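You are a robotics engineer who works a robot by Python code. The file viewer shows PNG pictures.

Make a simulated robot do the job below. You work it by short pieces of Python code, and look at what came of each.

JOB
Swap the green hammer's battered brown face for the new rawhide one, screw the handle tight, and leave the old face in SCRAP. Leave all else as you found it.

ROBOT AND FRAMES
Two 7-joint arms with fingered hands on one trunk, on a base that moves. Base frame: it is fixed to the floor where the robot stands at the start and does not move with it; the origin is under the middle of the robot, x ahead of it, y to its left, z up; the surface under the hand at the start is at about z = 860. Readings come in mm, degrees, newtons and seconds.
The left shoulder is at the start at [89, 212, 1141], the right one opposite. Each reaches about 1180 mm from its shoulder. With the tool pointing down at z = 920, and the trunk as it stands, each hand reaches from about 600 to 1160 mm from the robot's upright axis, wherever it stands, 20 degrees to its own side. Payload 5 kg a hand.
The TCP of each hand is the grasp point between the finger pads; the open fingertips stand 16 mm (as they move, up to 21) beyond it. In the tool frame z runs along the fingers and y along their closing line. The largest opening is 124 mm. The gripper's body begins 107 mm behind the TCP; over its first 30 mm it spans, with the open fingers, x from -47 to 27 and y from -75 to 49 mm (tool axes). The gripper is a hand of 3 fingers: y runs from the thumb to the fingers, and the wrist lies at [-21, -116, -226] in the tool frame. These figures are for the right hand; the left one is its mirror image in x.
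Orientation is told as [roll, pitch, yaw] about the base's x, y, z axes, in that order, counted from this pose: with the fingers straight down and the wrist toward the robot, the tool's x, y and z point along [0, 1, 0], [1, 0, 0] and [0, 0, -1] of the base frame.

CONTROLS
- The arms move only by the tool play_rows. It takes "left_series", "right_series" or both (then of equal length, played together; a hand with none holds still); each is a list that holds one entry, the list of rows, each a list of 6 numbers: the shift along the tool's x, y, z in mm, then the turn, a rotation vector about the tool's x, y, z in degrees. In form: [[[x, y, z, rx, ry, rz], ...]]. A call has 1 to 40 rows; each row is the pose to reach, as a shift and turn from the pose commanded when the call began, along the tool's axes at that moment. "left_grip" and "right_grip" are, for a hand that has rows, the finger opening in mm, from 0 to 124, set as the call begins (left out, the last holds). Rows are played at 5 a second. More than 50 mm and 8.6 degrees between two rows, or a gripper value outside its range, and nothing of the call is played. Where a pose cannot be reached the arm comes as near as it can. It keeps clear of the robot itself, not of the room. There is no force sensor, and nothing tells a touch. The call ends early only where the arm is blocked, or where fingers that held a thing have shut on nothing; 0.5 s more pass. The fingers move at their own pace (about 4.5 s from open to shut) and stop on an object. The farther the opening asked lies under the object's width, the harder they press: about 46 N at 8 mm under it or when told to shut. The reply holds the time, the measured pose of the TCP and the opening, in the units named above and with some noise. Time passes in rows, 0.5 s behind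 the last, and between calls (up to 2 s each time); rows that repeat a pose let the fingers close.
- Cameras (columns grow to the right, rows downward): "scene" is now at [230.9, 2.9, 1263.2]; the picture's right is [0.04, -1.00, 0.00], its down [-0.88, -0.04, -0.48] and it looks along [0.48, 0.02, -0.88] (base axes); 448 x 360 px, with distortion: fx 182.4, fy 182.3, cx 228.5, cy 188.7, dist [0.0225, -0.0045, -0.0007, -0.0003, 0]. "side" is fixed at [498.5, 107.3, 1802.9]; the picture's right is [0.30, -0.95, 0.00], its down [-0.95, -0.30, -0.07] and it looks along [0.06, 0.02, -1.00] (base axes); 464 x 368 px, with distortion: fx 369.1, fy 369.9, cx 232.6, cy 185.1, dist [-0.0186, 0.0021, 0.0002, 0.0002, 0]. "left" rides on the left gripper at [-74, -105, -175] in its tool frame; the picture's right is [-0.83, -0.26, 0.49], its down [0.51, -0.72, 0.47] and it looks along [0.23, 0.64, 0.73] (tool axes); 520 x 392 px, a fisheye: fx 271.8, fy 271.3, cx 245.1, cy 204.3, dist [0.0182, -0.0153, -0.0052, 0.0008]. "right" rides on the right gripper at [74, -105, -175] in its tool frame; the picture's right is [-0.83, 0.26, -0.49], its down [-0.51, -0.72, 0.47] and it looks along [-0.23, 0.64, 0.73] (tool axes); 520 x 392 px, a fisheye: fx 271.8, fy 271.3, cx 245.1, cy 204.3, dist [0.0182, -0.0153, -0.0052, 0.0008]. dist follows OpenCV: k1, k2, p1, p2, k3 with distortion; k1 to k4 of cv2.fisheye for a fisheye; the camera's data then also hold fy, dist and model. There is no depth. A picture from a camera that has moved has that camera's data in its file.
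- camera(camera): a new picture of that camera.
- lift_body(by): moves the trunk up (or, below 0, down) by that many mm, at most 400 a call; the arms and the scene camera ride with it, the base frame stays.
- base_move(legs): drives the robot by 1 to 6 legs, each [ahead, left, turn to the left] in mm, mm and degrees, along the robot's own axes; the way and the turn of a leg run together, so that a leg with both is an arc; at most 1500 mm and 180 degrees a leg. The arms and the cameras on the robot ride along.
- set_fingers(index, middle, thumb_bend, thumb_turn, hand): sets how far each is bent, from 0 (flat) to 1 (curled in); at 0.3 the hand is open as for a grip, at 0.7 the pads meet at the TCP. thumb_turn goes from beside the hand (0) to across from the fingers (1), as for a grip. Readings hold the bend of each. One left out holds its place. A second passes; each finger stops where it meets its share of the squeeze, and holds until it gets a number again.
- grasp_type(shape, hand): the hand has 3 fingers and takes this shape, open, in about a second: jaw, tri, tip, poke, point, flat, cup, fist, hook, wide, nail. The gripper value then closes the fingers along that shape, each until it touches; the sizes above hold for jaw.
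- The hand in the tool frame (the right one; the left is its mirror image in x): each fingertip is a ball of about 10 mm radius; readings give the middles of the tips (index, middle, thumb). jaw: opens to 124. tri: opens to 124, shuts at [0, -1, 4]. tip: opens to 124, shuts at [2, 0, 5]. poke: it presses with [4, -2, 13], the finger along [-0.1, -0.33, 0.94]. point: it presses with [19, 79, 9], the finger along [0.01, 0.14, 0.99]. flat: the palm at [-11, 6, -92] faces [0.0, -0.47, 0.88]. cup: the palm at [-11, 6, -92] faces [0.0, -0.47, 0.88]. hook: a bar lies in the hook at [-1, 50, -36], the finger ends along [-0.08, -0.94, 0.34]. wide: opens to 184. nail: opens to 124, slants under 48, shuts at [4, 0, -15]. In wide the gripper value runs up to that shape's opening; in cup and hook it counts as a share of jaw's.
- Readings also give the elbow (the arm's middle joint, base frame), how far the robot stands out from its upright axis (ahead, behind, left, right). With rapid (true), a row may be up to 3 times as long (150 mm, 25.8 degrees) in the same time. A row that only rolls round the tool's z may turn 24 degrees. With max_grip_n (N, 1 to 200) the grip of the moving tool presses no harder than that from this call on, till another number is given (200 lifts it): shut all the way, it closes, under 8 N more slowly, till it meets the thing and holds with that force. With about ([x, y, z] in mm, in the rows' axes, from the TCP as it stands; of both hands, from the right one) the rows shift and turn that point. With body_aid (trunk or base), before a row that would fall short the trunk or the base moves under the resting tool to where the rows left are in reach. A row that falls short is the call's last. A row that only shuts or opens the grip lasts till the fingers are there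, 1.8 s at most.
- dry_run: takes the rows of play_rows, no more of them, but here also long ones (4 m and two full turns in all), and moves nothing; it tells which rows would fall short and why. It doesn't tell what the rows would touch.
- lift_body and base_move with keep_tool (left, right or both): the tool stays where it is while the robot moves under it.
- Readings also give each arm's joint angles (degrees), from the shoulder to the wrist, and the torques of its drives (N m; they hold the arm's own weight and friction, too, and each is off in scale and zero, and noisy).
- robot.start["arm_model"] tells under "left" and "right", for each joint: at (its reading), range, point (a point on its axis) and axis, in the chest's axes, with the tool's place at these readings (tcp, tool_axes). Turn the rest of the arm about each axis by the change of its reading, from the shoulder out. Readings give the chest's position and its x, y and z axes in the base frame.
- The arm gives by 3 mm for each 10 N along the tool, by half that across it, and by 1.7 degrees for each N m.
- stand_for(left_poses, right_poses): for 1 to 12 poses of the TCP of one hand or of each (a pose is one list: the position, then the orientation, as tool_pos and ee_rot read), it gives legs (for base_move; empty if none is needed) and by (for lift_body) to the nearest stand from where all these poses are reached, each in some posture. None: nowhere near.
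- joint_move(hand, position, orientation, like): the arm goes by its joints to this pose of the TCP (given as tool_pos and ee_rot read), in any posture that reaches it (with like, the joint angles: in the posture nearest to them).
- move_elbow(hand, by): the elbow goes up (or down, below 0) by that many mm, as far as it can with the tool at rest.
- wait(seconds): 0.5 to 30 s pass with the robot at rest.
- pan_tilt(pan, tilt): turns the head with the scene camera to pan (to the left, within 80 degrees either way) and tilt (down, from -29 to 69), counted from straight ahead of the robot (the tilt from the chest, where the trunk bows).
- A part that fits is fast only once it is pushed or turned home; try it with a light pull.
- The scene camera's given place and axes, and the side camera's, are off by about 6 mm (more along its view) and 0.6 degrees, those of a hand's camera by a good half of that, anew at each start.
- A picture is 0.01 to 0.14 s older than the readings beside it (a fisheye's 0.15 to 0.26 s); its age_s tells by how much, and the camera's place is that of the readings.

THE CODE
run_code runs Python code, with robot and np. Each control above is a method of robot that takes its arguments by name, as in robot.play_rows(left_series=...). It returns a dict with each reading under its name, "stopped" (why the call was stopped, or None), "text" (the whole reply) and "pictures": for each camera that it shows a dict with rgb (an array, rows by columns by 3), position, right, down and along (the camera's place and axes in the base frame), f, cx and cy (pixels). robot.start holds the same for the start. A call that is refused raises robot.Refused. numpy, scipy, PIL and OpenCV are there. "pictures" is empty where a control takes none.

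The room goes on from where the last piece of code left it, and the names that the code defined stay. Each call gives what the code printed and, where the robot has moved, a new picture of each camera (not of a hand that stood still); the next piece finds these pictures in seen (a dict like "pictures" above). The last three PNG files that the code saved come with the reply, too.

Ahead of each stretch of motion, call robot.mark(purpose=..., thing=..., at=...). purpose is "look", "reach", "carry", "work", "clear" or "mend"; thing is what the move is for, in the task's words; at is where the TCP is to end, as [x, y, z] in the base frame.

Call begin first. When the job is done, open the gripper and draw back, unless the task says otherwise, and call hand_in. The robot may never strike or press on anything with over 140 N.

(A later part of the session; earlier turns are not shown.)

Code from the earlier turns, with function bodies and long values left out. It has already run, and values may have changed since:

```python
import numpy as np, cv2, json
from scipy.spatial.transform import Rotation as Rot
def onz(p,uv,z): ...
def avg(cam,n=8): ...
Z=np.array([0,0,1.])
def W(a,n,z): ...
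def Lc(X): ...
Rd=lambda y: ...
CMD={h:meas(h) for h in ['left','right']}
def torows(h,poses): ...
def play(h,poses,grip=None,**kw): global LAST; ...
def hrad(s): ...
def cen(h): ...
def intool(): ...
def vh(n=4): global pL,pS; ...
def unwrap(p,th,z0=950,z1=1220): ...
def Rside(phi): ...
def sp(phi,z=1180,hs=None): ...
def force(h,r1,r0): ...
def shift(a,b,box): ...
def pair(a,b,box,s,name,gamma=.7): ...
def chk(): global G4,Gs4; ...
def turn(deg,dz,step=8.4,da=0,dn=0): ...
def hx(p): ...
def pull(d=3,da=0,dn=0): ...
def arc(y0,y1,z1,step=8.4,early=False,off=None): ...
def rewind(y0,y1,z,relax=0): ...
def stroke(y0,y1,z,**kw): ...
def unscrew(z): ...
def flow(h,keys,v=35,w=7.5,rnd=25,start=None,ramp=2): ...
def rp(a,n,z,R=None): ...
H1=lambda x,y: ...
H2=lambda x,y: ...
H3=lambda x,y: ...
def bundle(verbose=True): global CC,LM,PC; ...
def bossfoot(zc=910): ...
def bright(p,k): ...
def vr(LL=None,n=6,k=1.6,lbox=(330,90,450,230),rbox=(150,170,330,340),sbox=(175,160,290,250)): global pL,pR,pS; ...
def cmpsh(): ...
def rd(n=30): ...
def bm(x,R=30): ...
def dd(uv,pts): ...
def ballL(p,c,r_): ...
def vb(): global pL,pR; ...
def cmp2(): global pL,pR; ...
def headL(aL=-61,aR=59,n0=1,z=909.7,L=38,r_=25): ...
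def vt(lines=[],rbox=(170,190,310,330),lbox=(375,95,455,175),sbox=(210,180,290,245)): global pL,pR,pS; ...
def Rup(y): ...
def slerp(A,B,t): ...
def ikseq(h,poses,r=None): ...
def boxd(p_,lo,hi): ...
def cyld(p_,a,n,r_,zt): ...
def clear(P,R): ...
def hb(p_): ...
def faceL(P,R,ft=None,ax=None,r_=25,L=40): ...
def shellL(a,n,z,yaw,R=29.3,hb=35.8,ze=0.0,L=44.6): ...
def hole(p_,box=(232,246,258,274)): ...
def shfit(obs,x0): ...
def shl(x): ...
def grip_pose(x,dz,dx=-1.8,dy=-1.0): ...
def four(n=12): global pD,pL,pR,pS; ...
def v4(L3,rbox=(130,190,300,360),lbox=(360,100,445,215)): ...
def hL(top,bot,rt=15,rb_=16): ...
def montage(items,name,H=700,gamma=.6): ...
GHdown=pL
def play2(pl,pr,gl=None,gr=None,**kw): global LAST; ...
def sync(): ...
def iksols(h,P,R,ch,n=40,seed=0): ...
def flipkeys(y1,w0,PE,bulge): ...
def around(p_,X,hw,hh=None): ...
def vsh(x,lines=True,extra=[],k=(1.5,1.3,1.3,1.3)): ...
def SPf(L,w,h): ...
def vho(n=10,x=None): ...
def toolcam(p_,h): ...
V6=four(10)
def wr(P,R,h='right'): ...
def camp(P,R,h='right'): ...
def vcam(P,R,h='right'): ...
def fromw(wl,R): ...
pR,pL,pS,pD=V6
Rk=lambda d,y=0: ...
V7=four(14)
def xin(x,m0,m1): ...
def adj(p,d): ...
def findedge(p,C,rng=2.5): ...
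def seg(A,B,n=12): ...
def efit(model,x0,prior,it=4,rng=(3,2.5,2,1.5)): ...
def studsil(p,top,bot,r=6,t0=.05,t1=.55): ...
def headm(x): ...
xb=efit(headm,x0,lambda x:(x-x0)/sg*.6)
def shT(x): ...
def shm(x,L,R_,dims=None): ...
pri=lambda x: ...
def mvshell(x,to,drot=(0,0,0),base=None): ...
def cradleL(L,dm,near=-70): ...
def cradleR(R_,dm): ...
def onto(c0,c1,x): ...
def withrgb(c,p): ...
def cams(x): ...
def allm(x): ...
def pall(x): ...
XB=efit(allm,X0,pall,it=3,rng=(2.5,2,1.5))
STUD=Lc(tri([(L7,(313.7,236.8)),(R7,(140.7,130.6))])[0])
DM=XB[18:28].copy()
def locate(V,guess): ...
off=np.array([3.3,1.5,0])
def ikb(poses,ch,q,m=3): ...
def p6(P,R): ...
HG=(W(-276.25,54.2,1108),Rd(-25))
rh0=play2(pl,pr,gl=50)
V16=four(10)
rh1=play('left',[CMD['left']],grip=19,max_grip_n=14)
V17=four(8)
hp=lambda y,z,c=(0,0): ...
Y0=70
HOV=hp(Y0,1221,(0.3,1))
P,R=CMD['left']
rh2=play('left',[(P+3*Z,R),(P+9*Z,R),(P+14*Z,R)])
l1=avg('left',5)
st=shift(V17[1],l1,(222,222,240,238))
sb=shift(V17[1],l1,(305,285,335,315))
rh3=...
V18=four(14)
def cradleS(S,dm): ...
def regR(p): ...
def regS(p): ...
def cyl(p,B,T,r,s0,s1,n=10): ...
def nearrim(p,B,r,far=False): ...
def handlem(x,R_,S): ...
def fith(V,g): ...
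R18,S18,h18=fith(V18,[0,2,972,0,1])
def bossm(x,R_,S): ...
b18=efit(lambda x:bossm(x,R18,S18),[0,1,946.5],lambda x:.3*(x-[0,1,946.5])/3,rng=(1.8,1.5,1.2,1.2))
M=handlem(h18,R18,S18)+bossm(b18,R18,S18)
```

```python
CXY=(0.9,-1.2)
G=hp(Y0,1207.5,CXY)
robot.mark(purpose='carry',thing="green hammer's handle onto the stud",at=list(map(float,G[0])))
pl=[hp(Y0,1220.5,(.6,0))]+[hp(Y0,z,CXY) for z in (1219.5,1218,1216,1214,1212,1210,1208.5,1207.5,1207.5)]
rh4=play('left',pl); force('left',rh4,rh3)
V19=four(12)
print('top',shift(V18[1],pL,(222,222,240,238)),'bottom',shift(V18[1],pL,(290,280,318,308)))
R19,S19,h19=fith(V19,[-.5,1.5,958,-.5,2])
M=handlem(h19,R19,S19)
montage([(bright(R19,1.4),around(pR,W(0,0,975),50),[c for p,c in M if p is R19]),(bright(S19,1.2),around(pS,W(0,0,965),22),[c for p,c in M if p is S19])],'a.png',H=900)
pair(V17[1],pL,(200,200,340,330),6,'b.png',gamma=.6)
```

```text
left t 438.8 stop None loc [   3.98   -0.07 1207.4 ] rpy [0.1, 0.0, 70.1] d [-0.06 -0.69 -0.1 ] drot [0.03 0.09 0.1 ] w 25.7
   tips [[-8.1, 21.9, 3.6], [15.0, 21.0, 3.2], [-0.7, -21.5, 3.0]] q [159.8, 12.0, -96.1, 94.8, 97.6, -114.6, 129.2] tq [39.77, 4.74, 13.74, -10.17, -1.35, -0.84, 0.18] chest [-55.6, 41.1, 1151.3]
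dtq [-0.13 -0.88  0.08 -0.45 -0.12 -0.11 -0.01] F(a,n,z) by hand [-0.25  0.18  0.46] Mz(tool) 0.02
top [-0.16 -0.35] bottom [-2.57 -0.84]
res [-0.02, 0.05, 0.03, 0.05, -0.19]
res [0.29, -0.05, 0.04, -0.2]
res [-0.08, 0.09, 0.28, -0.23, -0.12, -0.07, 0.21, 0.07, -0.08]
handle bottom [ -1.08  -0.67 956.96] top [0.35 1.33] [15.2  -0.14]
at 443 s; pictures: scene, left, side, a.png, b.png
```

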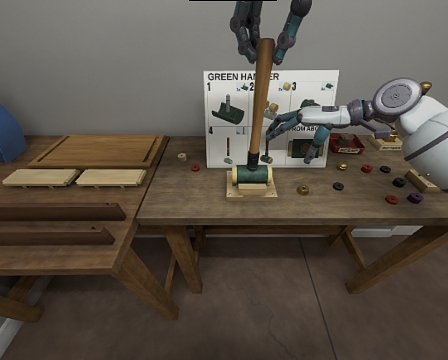

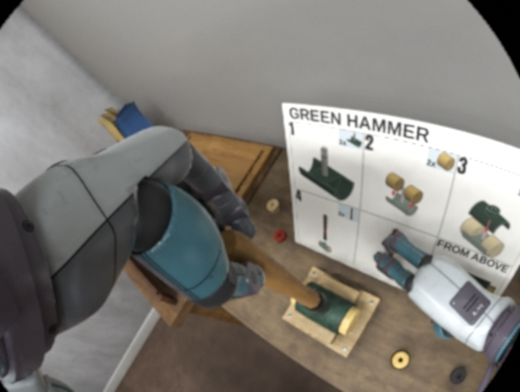

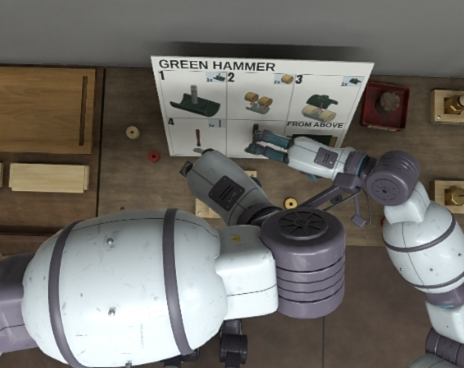

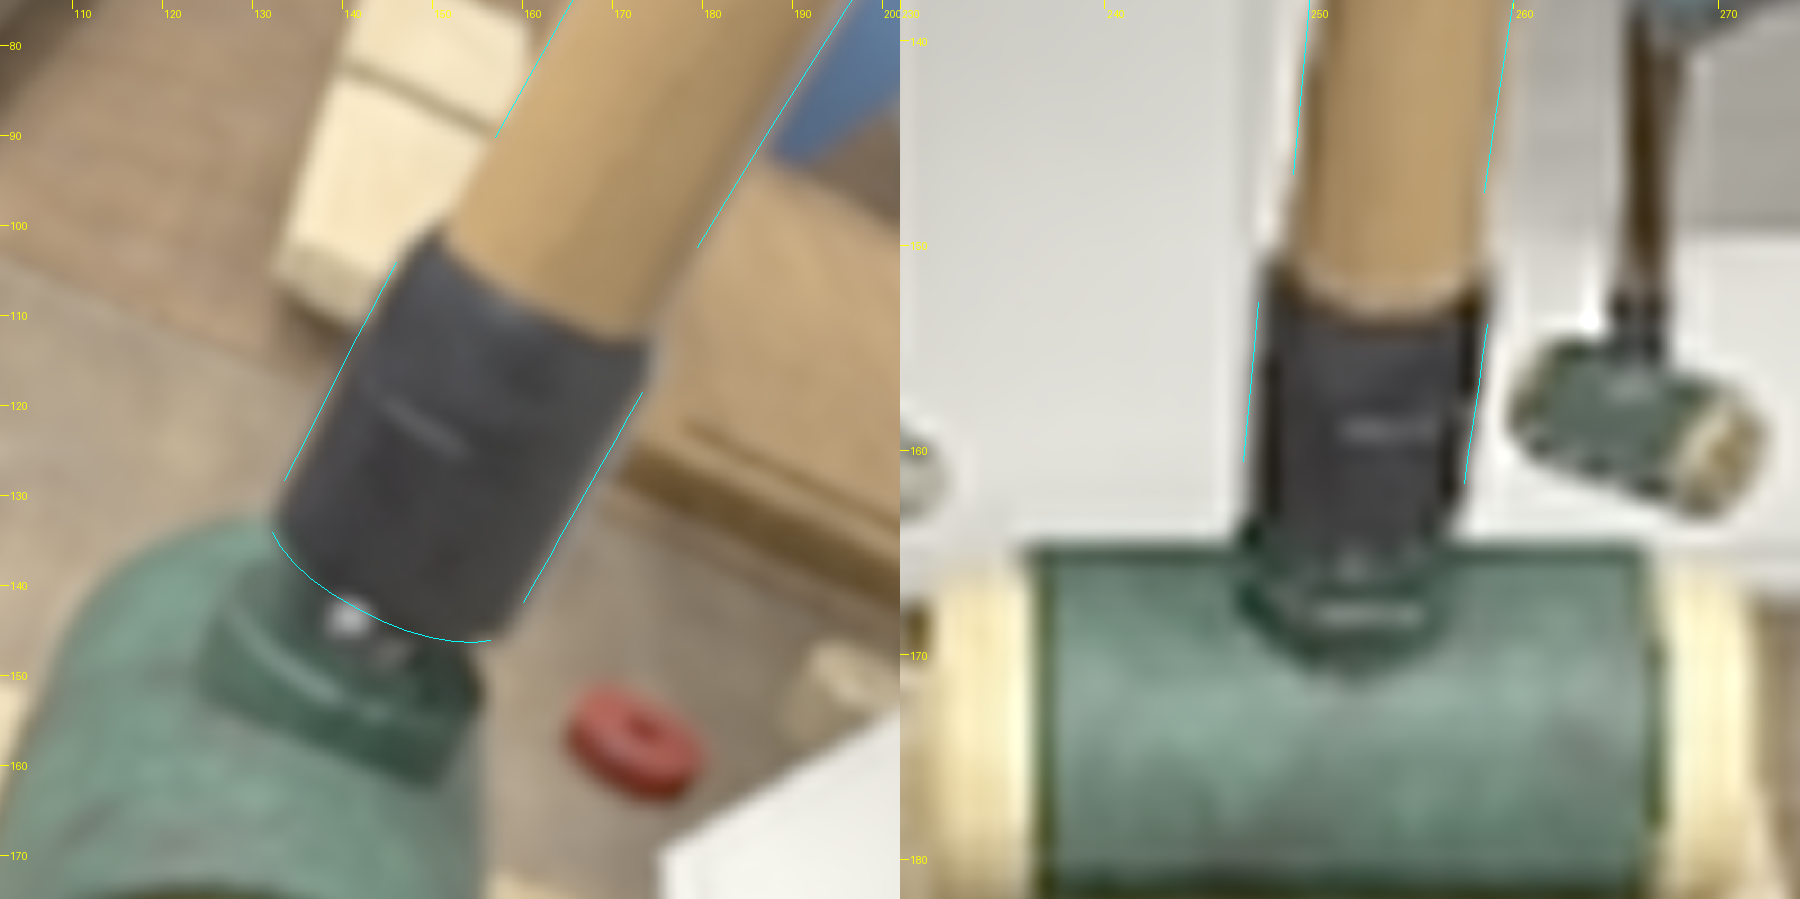

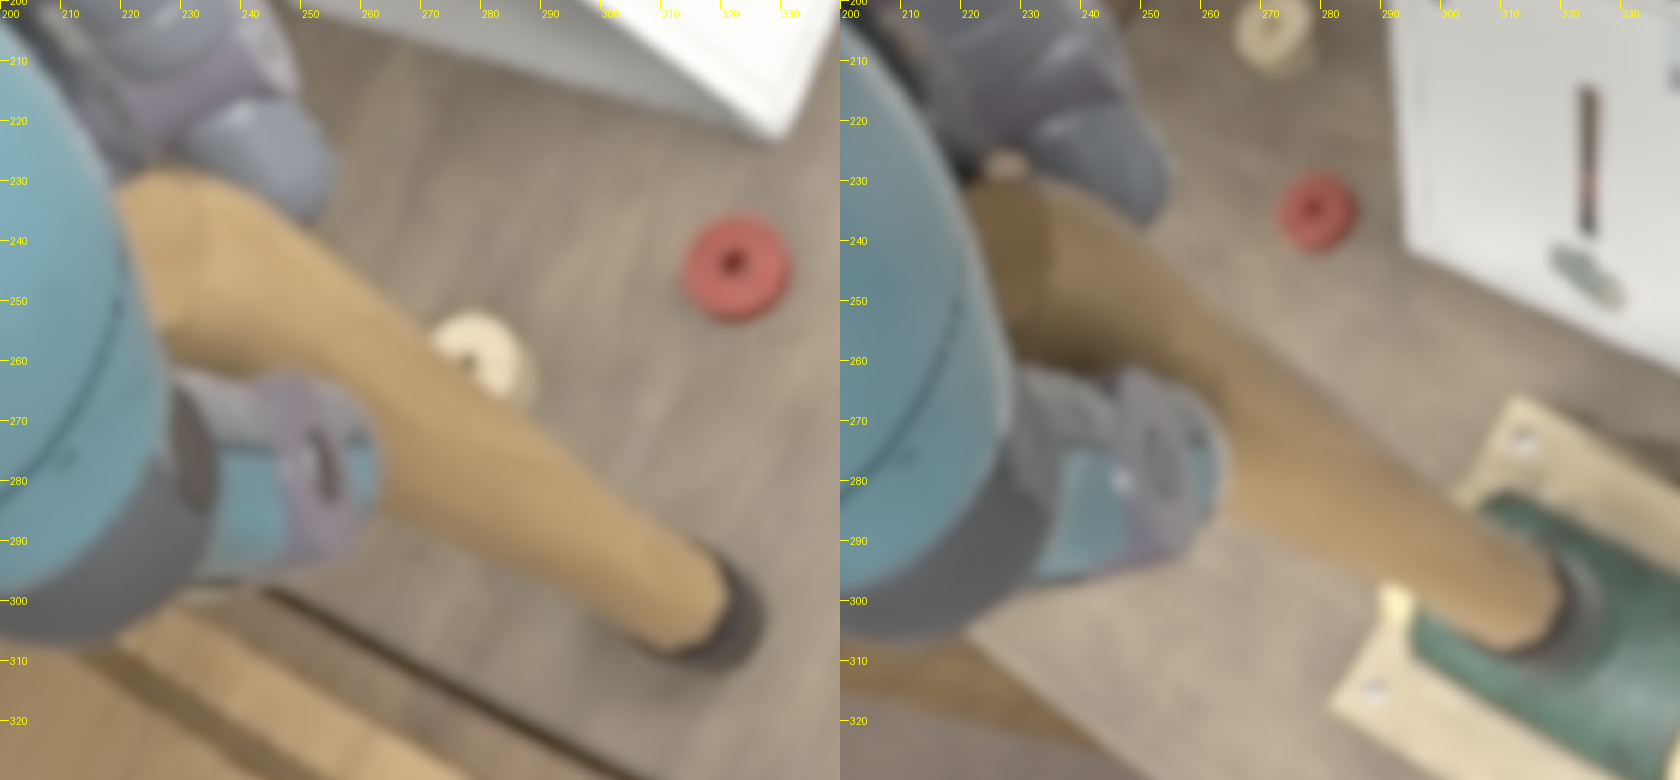

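```python
OFF=np.array([2.5,2.2,0]); AXC=W(0,-1.2,0); Y1=Y0-225
pp=arc(Y0,Y1,1204.5,early=True)
t=robot.dry_run(left_series=[torows('left',pp)])['text']; print(t)
def look(g=None):
    global hh,VV
    VV=four(10); R_,S,hh=fith(VV,g if g is not None else hh[:5]); M=handlem(hh,R_,S)
    montage([(bright(R_,1.4),around(pR,W(0,0,965),45),[c for p,c in M if p is R_]),(bright(pL,1.2),(200,200,340,330),[])],'a.png',H=750)
hh=h19
if t.startswith('every row'):
    rs1=stroke(Y0,Y1,1204.5,early=True); force('left',rs1,rh4); look()
```

```text
left hand would fall short: row 23, 24, 25, 26, 27, 28 (row 23: joint 1, 6 at its end (1 is at the shoulder); short by 2.0 mm and 129.0 degrees; another posture of the arm reaches the last pose; with body_aid the robot looks for a place from which the rows are in reach)
left fingertips at the last pose, as now bent (base frame): [[503.0, 132.0, 1201.0], [514.0, 110.0, 1201.0], [546.0, 142.0, 1202.0]]
at 445 s; pictures: scene, side
```

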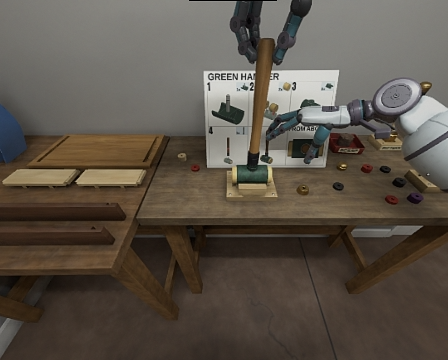

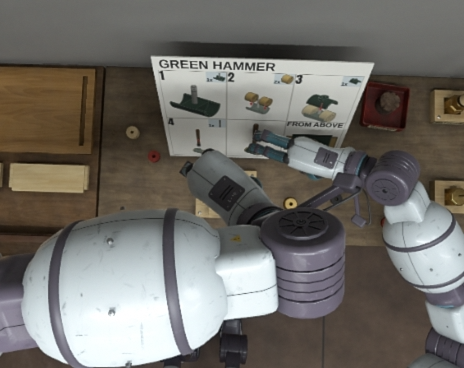

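```python
def torows(h,poses):
    P,R=CMD[h]; out=[]; prev=np.zeros(3)
    for p,r_ in poses:
        v=np.degrees(Rot.from_matrix(R.T@r_).as_rotvec()); m=np.linalg.norm(v)
        if m>60:
            v2=v*(1-360/m)
            if np.linalg.norm(v2-prev)<np.linalg.norm(v-prev): v=v2
        prev=v; out.append([float(u) for u in np.r_[R.T@(p-P),v]])
    return out
t=robot.dry_run(left_series=[torows('left',pp)])['text']; print(t)
if t.startswith('every row'):
    rs1=stroke(Y0,Y1,1204.5,early=True); force('left',rs1,rh4); look()
```

```text
every row is in reach
left fingertips at the last pose, as now bent (base frame): [[503.0, 132.0, 1201.0], [514.0, 110.0, 1201.0], [546.0, 142.0, 1202.0]]
left t 453.5 stop None loc [  -2.81    0.15 1205.1 ] rpy [0.1, 0.0, -155.2] d [ 0.02 -0.41  0.6 ] drot [-0.09 -0.04 -0.2 ] w 27.6
   tips [[-9.4, 22.6, 3.9], [16.2, 21.1, 3.9], [0.3, -21.1, 1.9]] q [142.2, 12.3, -82.6, 69.1, 142.3, -115.6, -96.2] tq [46.18, 2.19, 14.02, -4.19, 0.96, 0.18, 0.04] chest [-59.2, 39.0, 1149.9]
(array([2.25, 2.26]), np.float64(23.44128362986484))
dtq [ 6.41 -2.55  0.28  5.98  2.31  1.02 -0.14] F(a,n,z) by hand [ 6.04 -8.6   2.34] Mz(tool) 0.13
res [-0.0, 0.02, -0.0, 0.06, -0.12]
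res [0.23, -0.08, 0.06, -0.25]
res [-0.09, 0.12, 0.26, -0.19, -0.07, -0.16, 0.12, 0.11, -0.13]
handle bottom [ -1.07  -0.8  955.97] top [-0.08  0.08] [15.19 -0.12]
at 457 s; pictures: scene, left, side, a.png
```

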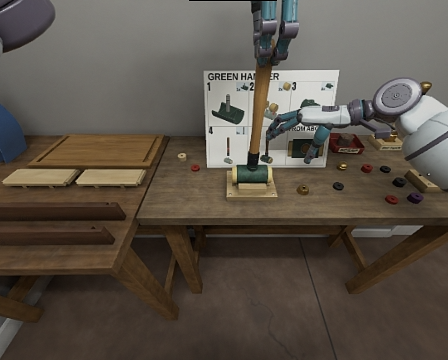

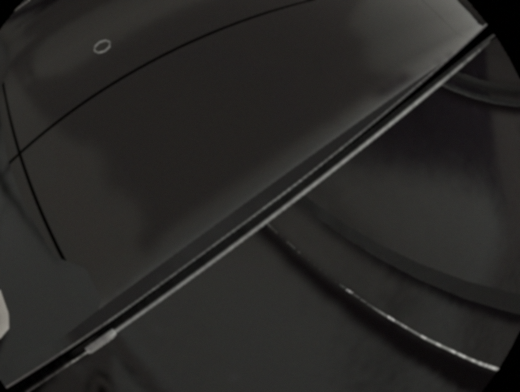

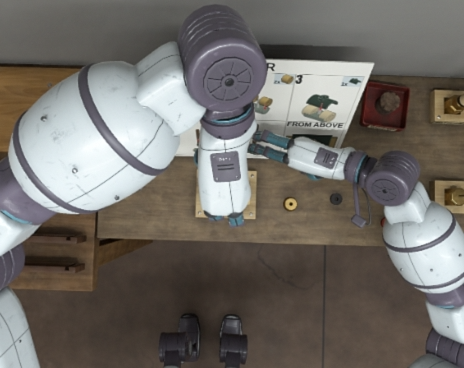

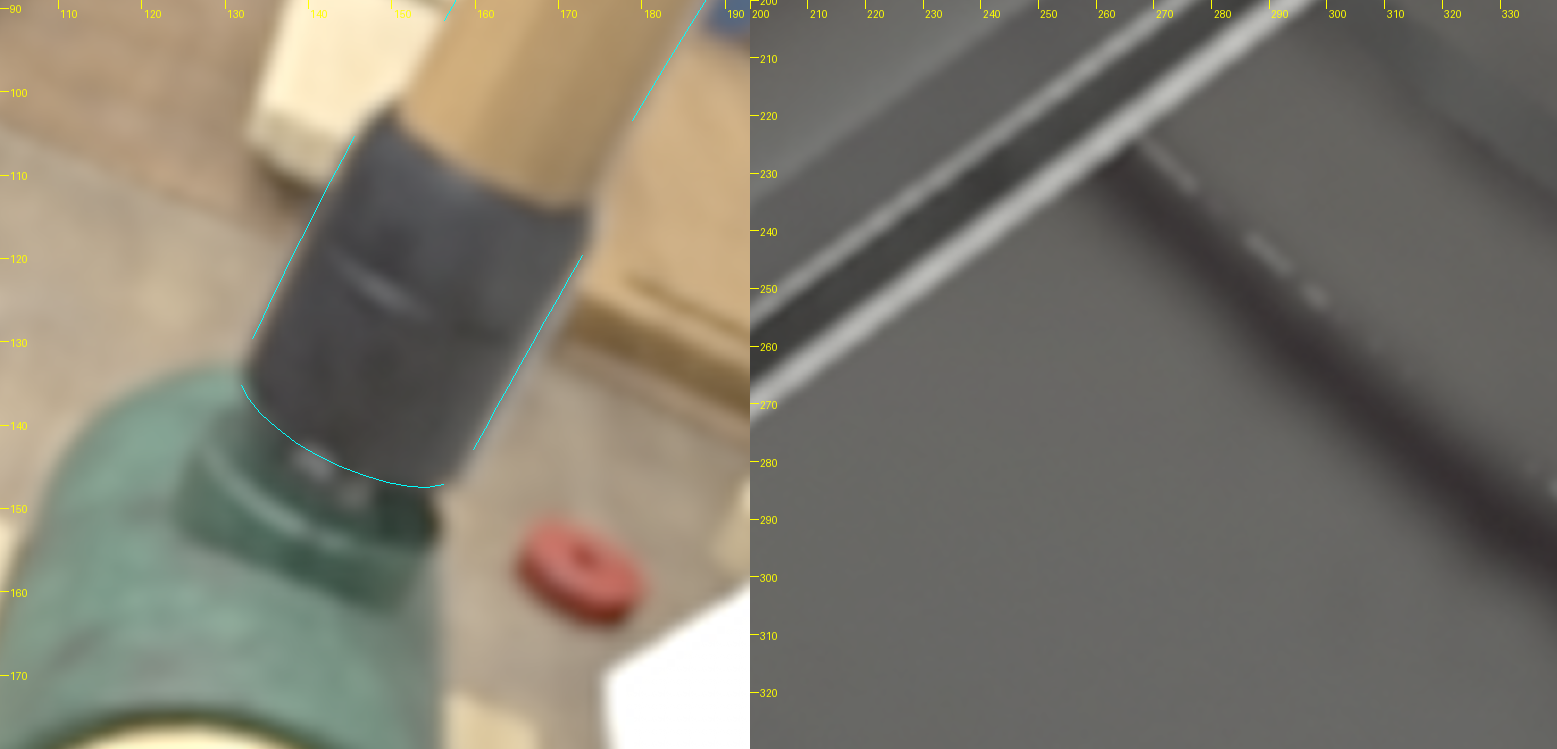

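```python
P,R=CMD['left']; a0=VV[0]
robot.mark(purpose='work',thing="green hammer's handle",at=list(map(float,P+5*Z)))
rp=play('left',[(P+2.5*Z,R),(P+5*Z,R)]); force('left',rp,rs1); look()
print('ferrule',shift(a0,VV[0],(150,100,178,120)),'plate',shift(a0,VV[0],(55,235,165,268)))
```

```text
left t 458.2 stop None loc [  -2.96    1.12 1207.4 ] rpy [0.0, 0.1, -154.9] d [-0.13  0.57 -2.1 ] drot [ 0.04 -0.09  0.1 ] w 26.5
   tips [[-9.0, 22.1, 4.7], [15.7, 21.8, 3.8], [0.2, -21.1, 3.3]] q [143.2, 12.3, -84.2, 69.0, 143.2, -115.1, -96.9] tq [51.72, 1.85, 16.86, -4.89, 1.76, -0.54, 0.2] chest [-57.4, 40.4, 1149.6]
dtq [ 5.54 -0.34  2.84 -0.7   0.8  -0.72  0.16] F(a,n,z) by hand [-1.41 -1.08  7.9 ] Mz(tool) 0.05
res [-0.0, 0.03, 0.02, 0.07, -0.14]
res [0.37, -0.06, 0.05, -0.24]
res [-0.07, 0.12, 0.31, -0.22, -0.15, -0.16, 0.11, 0.11, -0.13]
handle bottom [ -0.96  -0.69 956.1 ] top [0.04 0.82] [15.17 -0.13]
ferrule [-0.21 -0.59] plate [-0.43 -0.36]
at 462 s; pictures: scene, side, a.png
```

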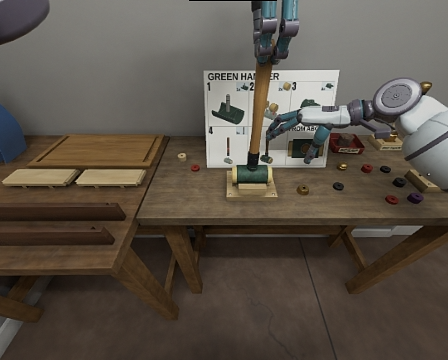

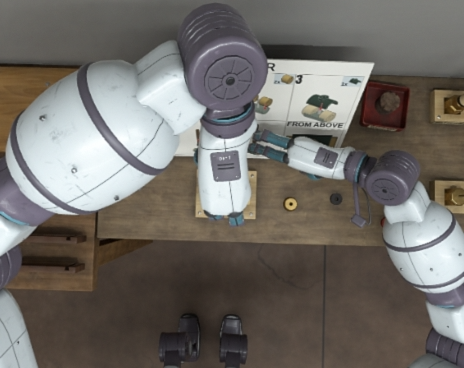

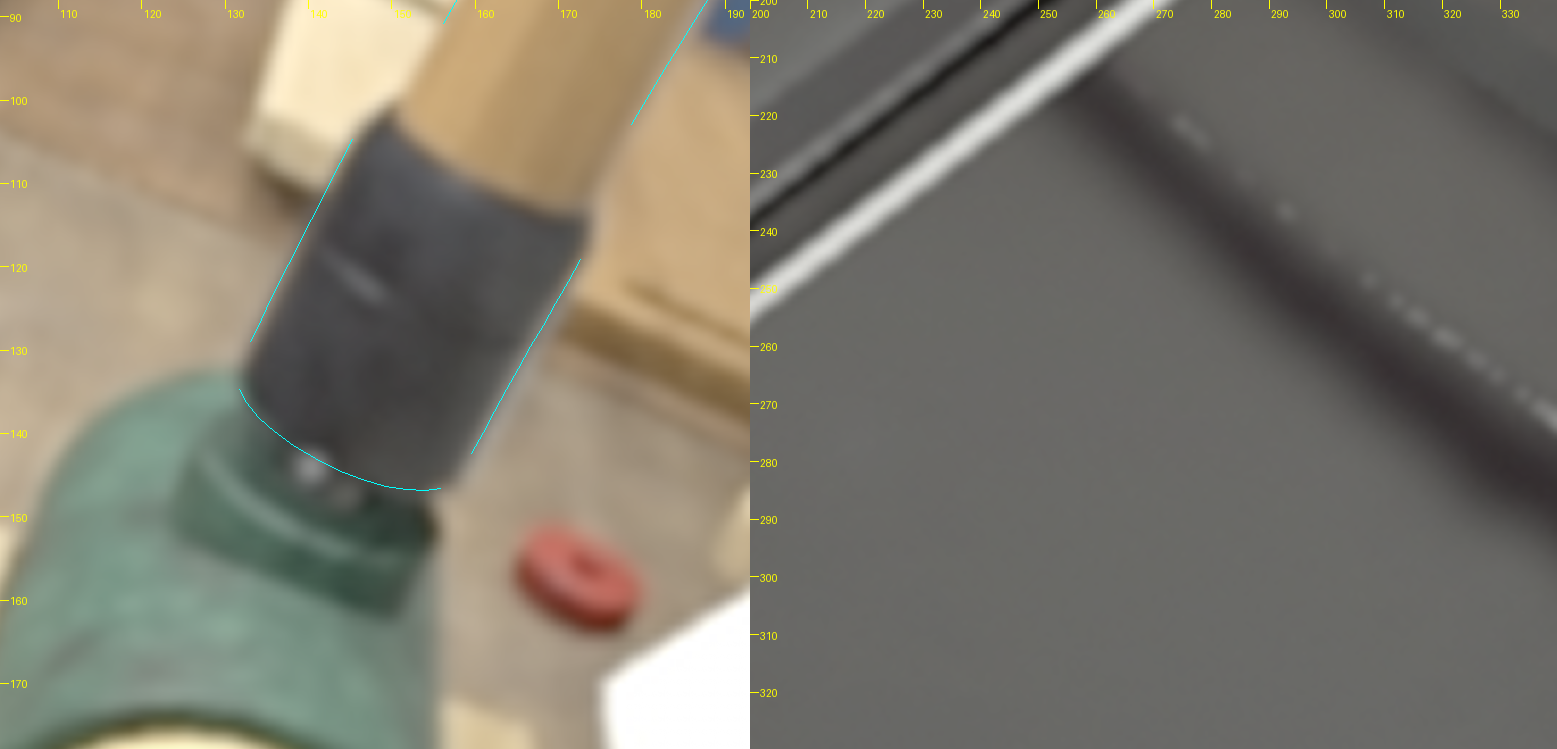

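```python
TOT=225
def cycle(yfrom,y0,y1,relax=0):
    global TOT,rg_,rs_
    z=hh[2]+248
    r=rewind(yfrom,y0,z,relax=relax); assert not r['stopped']
    rg_=play('left',[CMD['left']],grip=19); c=cen('left'); print(c); assert 22<rg_['left_width']<31 and abs(c[0][0]-2.8)<2.5
    rs_=stroke(y0,y1,z-1.3); TOT+=y0-y1; assert not rs_['stopped']
    z0=hh[2]; look(); print('TOTAL',TOT,'dz %.2f'%(hh[2]-z0),'J7 tq',rs_['left_joint torques'][6])
    return hh[2]-z0
cycle(-155,70,-120,relax=-3.3); rs2=rs_
```

```text
left t 468.9 stop None loc [   3.3    -1.75 1205.5 ] rpy [-0.4, 0.1, 70.1] d [ 0.06 -1.31  1.4 ] drot [-0.23 -0.34  0.1 ] w 44.0
   tips [[-8.3, 29.7, 4.9], [16.2, 29.6, 3.8], [-0.1, -32.0, 3.5]] q [160.0, 12.2, -96.6, 95.5, 97.8, -113.8, 129.6] tq [38.2, 3.88, 12.9, -8.61, -0.98, -0.53, 0.02] chest [-58.2, 39.3, 1151.3]
left t 470.5 stop None loc [   2.63   -0.43 1204.3 ] rpy [-0.4, 0.0, 69.9] d [-0.61  0.02  0.2 ] drot [-0.14 -0.38 -0.1 ] w 27.1
   tips [[-7.2, 21.9, 4.9], [16.0, 20.9, 4.3], [0.3, -23.6, 3.0]] q [160.0, 12.2, -96.7, 95.6, 97.7, -113.7, 129.4] tq [38.84, 2.88, 13.99, -8.99, -0.57, -0.37, 0.0] chest [-58.0, 39.6, 1151.3]
(array([3.49, 0.29]), np.float64(24.106034967756205))
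left t 475.8 stop None loc [  -3.2    -1.61 1202.6 ] rpy [0.2, 0.1, -120.0] d [ 0.13 -0.23 -0.2 ] drot [-0.01 -0.22 -0.  ] w 25.7
   tips [[-8.6, 19.8, 4.5], [16.0, 20.9, 4.3], [0.3, -23.6, 3.0]] q [130.8, 18.0, -64.1, 78.9, 128.0, -103.0, -59.2] tq [45.91, 1.32, 14.85, -1.6, 0.89, -0.06, 0.11] chest [-57.9, 39.0, 1150.8]
(array([ 4.61, -0.1 ]), np.float64(23.89017080140113))
res [-0.0, 0.02, 0.01, 0.07, -0.13]
res [0.19, -0.06, 0.05, -0.18]
res [-0.05, 0.11, 0.29, -0.17, -0.08, -0.2, 0.12, 0.15, -0.12]
handle bottom [ -1.19  -0.54 954.99] top [-0.75  1.86] [15.22 -0.41]
TOTAL 415 dz -1.11 J7 tq 0.11
at 480 s; pictures: scene, left, side, a.png
```

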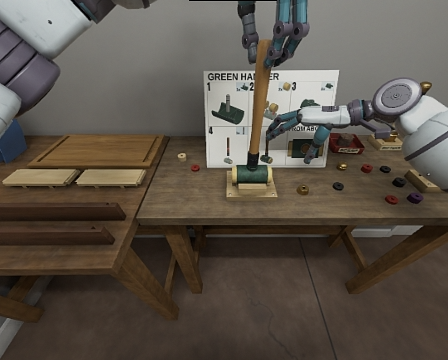

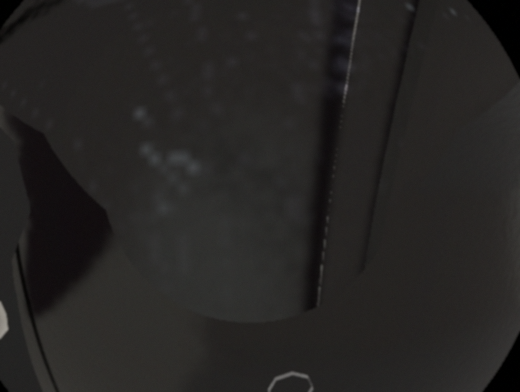

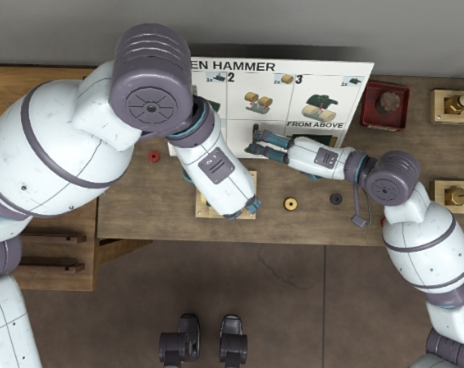

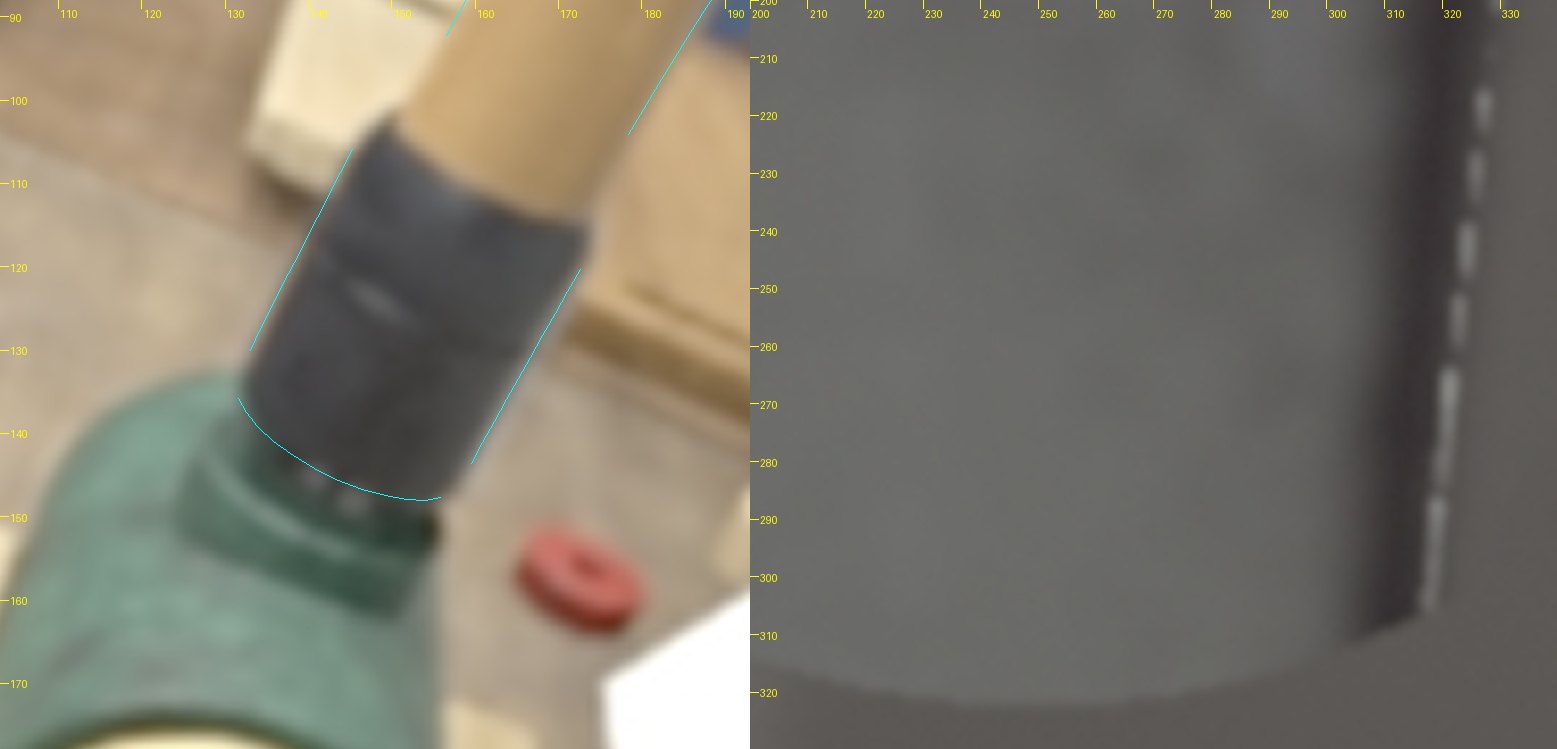

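```python
OFF=np.array([3.2,1.3,0])
for i in range(3):
    dz=cycle(-120,60,-120,relax=.5)
    if dz>-.5 or np.abs(hh[3:5]).max()>5: print('check'); break
rs5=rs_
```

```text
left t 486.3 stop None loc [   3.17   -0.37 1203.6 ] rpy [0.0, 0.1, 60.0] d [-0.03 -0.48  0.61] drot [-0.09  0.05  0.  ] w 42.5
   tips [[-8.6, 30.8, 4.8], [15.8, 30.2, 4.7], [0.6, -31.5, 3.3]] q [158.0, 14.4, -93.4, 98.5, 92.8, -112.0, 121.4] tq [38.95, 4.16, 13.18, -8.55, -0.98, -0.47, 0.08] chest [-57.1, 38.9, 1148.7]
left t 487.6 stop None loc [   2.51   -0.5  1202.9 ] rpy [0.1, -0.2, 59.8] d [-0.68 -0.61 -0.09] drot [ 0.22 -0.01 -0.2 ] w 25.2
   tips [[-8.9, 23.3, 4.9], [16.5, 21.1, 4.9], [-0.2, -22.9, 3.1]] q [158.0, 14.4, -93.5, 98.5, 92.7, -112.0, 121.1] tq [38.69, 2.94, 14.11, -8.43, -0.74, -0.33, 0.07] chest [-57.2, 39.4, 1148.7]
(array([2.  , 1.43]), np.float64(24.433063778524698))
left t 492.7 stop None loc [  -2.38   -2.77 1203.2 ] rpy [0.1, 0.0, -119.9] d [ 0.82 -0.26  1.51] drot [-0.05 -0.09  0.1 ] w 25.5
   tips [[-9.1, 20.1, 4.3], [15.4, 19.7, 5.2], [-0.2, -22.9, 3.1]] q [130.5, 17.8, -63.6, 79.2, 127.7, -103.2, -58.6] tq [46.37, 1.6, 14.48, -0.87, 1.1, 0.13, 0.18] chest [-57.2, 39.0, 1149.2]
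(array([2.83, 0.15]), np.float64(23.24566598562411))
res [-0.01, 0.04, 0.02, 0.03, -0.14]
res [0.26, -0.05, 0.04, -0.18]
res [-0.08, 0.11, 0.29, -0.19, -0.12, -0.2, 0.13, 0.16, -0.19]
handle bottom [ -1.23  -0.79 954.15] top [-0.68 -0.33] [15.15 -0.13]
TOTAL 595 dz -0.83 J7 tq 0.18
left t 503.1 stop None loc [   2.53   -1.54 1203.6 ] rpy [-0.3, 0.0, 60.2] d [-0.66 -1.65  1.45] drot [-0.15 -0.26  0.2 ] w 42.1
   tips [[-8.6, 31.3, 4.9], [16.5, 31.6, 5.2], [0.5, -32.1, 3.1]] q [158.8, 14.5, -94.4, 98.6, 93.4, -111.1, 121.6] tq [38.07, 3.31, 13.95, -8.68, -1.0, -0.4, 0.11] chest [-57.1, 39.0, 1148.8]
left t 504.4 stop None loc [   2.84   -0.8  1201.7 ] rpy [-0.2, 0.0, 59.9] d [-0.35 -0.91 -0.45] drot [-0.1  -0.17 -0.1 ] w 26.0
   tips [[-8.4, 20.1, 4.9], [14.8, 20.3, 4.2], [-0.5, -22.8, 2.8]] q [158.7, 14.5, -94.4, 98.7, 93.3, -111.0, 121.5] tq [39.18, 3.52, 13.55, -9.69, -1.18, -0.54, 0.18] chest [-57.3, 39.1, 1148.9]
(array([3.37, 0.09]), np.float64(23.21605950944689))
left t 509.6 stop None loc [  -4.98   -3.19 1201.5 ] rpy [0.0, -0.1, -120.0] d [-1.79 -0.68  0.65] drot [-0.09  0.05 -0.  ] w 23.7
   tips [[-8.4, 20.1, 4.9], [16.0, 21.3, 5.3], [-0.5, -22.8, 2.8]] q [130.7, 18.1, -64.1, 79.2, 128.0, -102.9, -59.0] tq [46.66, -0.03, 14.11, -1.04, 1.07, 0.08, 0.15] chest [-57.2, 38.9, 1148.8]
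(array([4.8 , 0.35]), np.float64(23.752502819526796))
res [-0.01, 0.04, 0.01, 0.05, -0.14]
res [0.24, -0.07, 0.05, -0.25]
res [-0.1, 0.07, 0.29, -0.18, 0.02, -0.28, 0.13, 0.1, -0.1]
handle bottom [ -1.22  -0.61 951.66] top [-0.79  1.27] [15.19 -0.14]
TOTAL 775 dz -2.49 J7 tq 0.15
left t 520.0 stop None loc [   3.23   -0.9  1201.4 ] rpy [0.0, 0.0, 60.0] d [ 0.03 -1.02  1.74] drot [0. 0. 0.] w 41.7
   tips [[-8.3, 30.3, 5.1], [16.1, 31.0, 5.3], [0.6, -31.9, 3.8]] q [157.9, 14.5, -93.4, 98.7, 92.7, -112.0, 121.4] tq [38.24, 2.9, 13.48, -9.03, -0.95, -0.52, 0.21] chest [-57.4, 39.2, 1148.2]
left t 521.4 stop None loc [   3.4     0.09 1200.5 ] rpy [-0.1, 0.0, 60.0] d [ 0.2  -0.03  0.84] drot [-0.05 -0.09  0.  ] w 25.2
   tips [[-9.1, 21.6, 5.2], [16.0, 20.3, 5.2], [-0.5, -21.9, 3.6]] q [157.9, 14.5, -93.5, 98.7, 92.7, -111.9, 121.5] tq [39.17, 2.89, 13.9, -9.4, -1.11, -0.55, 0.06] chest [-57.2, 39.3, 1148.2]
(array([2.43, 1.28]), np.float64(23.364220246079054))
left t 526.5 stop None loc [  -3.84   -3.2  1198.4 ] rpy [0.2, 0.0, -120.1] d [-0.65 -0.68  0.04] drot [-0.1  -0.17 -0.1 ] w 23.4
   tips [[-8.6, 20.7, 5.7], [16.0, 20.3, 5.2], [1.6, -21.8, 3.0]] q [130.3, 18.1, -63.6, 79.6, 127.6, -102.9, -58.9] tq [45.5, -0.02, 13.3, -0.42, 1.08, 0.08, 0.18] chest [-57.1, 38.9, 1148.3]
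(array([3.38, 1.1 ]), np.float64(22.971725751268554))
res [-0.01, 0.02, 0.01, 0.08, -0.14]
res [0.15, -0.06, 0.05, -0.18]
res [-0.16, 0.06, 0.26, -0.23, -0.04, -0.19, 0.08, 0.11, -0.11]
handle bottom [ -1.3   -0.77 947.74] top [-0.59 -1.17] [15.13 -0.11]
TOTAL 955 dz -3.93 J7 tq 0.18
at 530 s; pictures: scene, left, side, a.png
```

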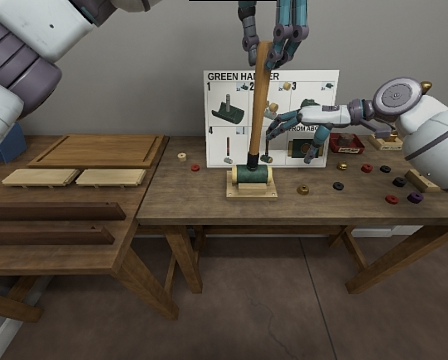

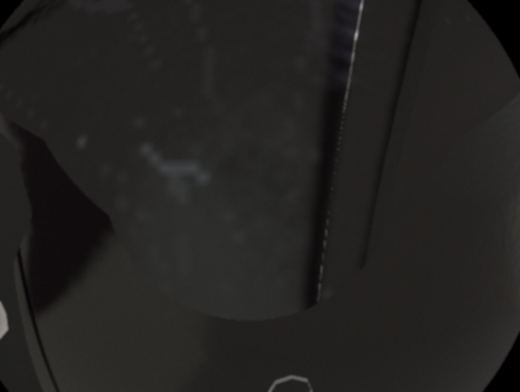

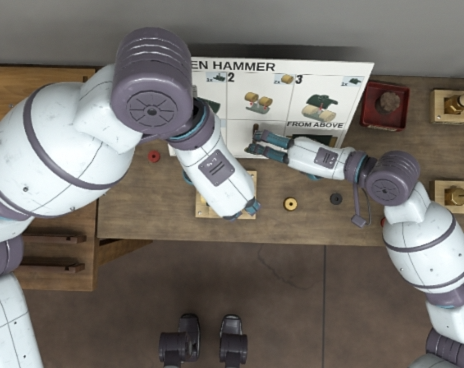

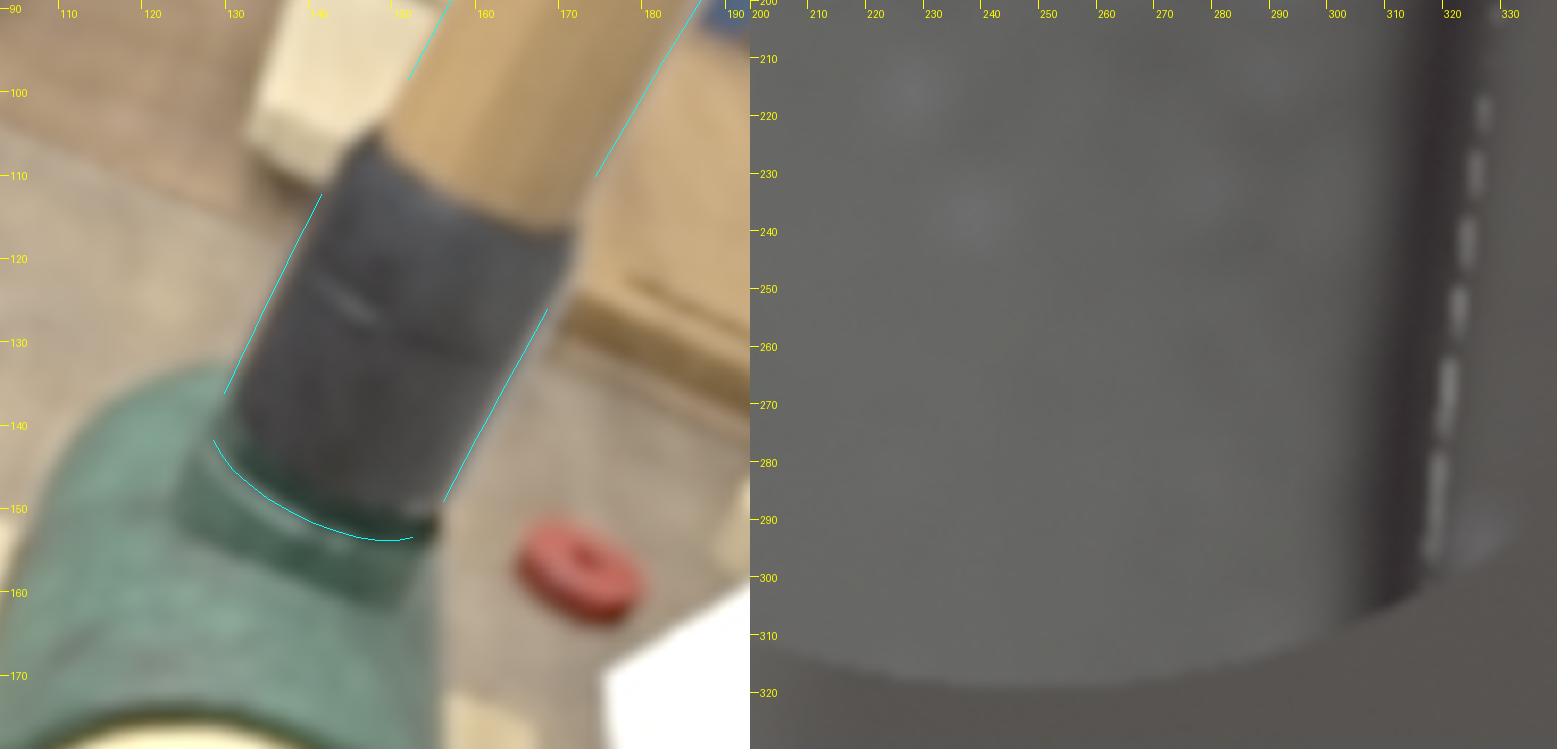

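```python
FT=efit(lambda x:nearrim(R19,W(h19[0]+.2,h19[1]+.25,h19[2]+x[0]),12.5),[35.],lambda x:.01*(x-35))[0]; print('ferrule height',FT)
def handlem(x,R_,S):
    B=W(*x[:3]); T=W(x[3],x[4],x[2]+271); hr=lambda s:hrad(s)+x[6]
    return cyl(R_,B,T,x[5],8,31)+cyl(S,B,T,x[5],8,30,6)+nearrim(R_,B+(T-B)*FT/271,12.5)+cyl(R_,B,T,hr,48,115)+cyl(S,B,T,hr,50,225,20)
_,_,hh=fith(VV,[-1.2,-.7,952.4,-.6,-1]); ZL=[(TOT,hh[2])]
assert abs(hh[2]-952.4)<.6
import io,contextlib
for i in range(3):
    dz=cycle(-120,60,-120,relax=2.5 if i==0 else .5); ZL.append((TOT,hh[2]))
    if dz>-.5 or np.abs(hh[3:5]).max()>5: print('check'); break
print(ZL)
```

```text
res [-0.0]
ferrule height 37.575790052243605
res [-0.01, 0.02, 0.01, 0.08, -0.14]
res [0.15, -0.06, 0.05, -0.18]
res [-0.2, 0.02, 0.29, -0.2, 0.01, -0.24, 0.14, 0.16, -0.17]
handle bottom [ -1.31  -0.93 952.49] top [-0.72 -0.78] [15.12 -0.15]
left t 535.8 stop None loc [   2.69    0.91 1200.5 ] rpy [0.1, -0.1, 59.9] d [-0.5   0.79  0.01] drot [ 0.14  0.04 -0.1 ] w 40.8
   tips [[-9.3, 30.9, 5.3], [15.4, 31.1, 4.6], [0.0, -31.7, 2.5]] q [158.6, 14.4, -94.4, 98.6, 93.2, -111.1, 121.2] tq [38.37, 3.8, 14.56, -9.2, -0.89, -0.37, 0.16] chest [-57.1, 39.2, 1148.8]
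left t 537.1 stop None loc [   3.08    0.8  1200.5 ] rpy [-0.1, 0.0, 59.8] d [-0.12  0.68  0.01] drot [-0.05 -0.09 -0.2 ] w 24.5
   tips [[-7.1, 19.0, 4.9], [16.0, 20.8, 4.3], [-0.4, -23.5, 3.3]] q [158.6, 14.4, -94.4, 98.7, 93.2, -111.0, 121.2] tq [38.63, 3.7, 13.31, -9.49, -1.07, -0.71, 0.11] chest [-57.2, 39.1, 1148.8]
(array([ 6.06, -0.7 ]), np.float64(23.69225145391957))
Traceback (most recent call last):
  File "code184", line 9, in <module>
    dz=cycle(-120,60,-120,relax=2.5 if i==0 else .5); ZL.append((TOT,hh[2]))
  File "code182", line 6, in cycle
    rg_=play('left',[CMD['left']],grip=19); c=cen('left'); print(c); assert 22<rg_['left_width']<31 and abs(c[0][0]-2.8)<2.5
                                                                            ^^^^^^^^^^^^^^^^^^^^^^^^^^^^^^^^^^^^^^^^^^^^^^^^
AssertionError
at 537 s; pictures: scene, left, side
```

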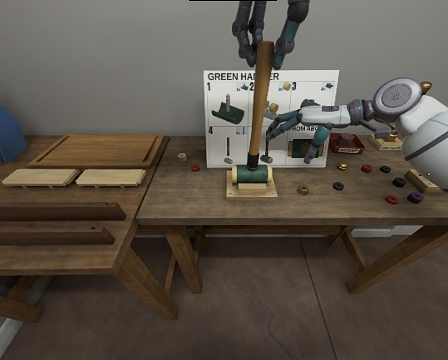

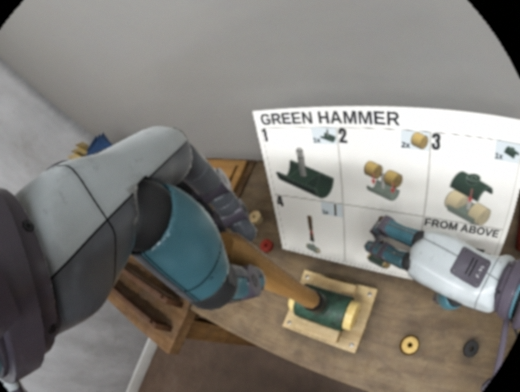

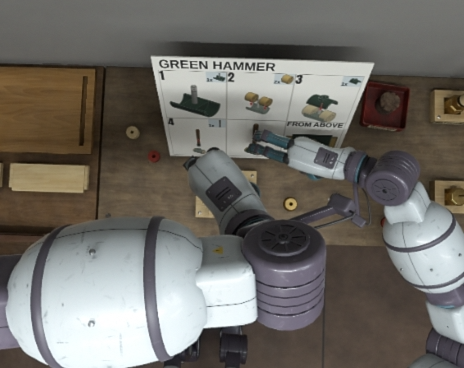

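```python
look(); hx(avg('left',6))
pair(V19[1],pL,(200,200,340,330),6,'b.png',gamma=.6)
P,R=CMD['left']; print(R.T@(W(hh[3],hh[4],P[2])-P))
```

```text
res [-0.01, 0.03, 0.01, 0.06, -0.12]
res [0.24, -0.07, 0.05, -0.25]
res [-0.17, 0.05, 0.35, -0.24, 0.01, -0.26, 0.15, 0.14, -0.23]
handle bottom [ -1.35  -0.93 952.48] top [-0.59 -0.83] [15.03 -0.13]
handle x in tool 5.1 [5.2 5.1 4.9 4.9 4.9 4.9 5.1 5.2 5.3 5.6]
[3.36 1.98 0.  ]
at 545 s; pictures: a.png, b.png
```

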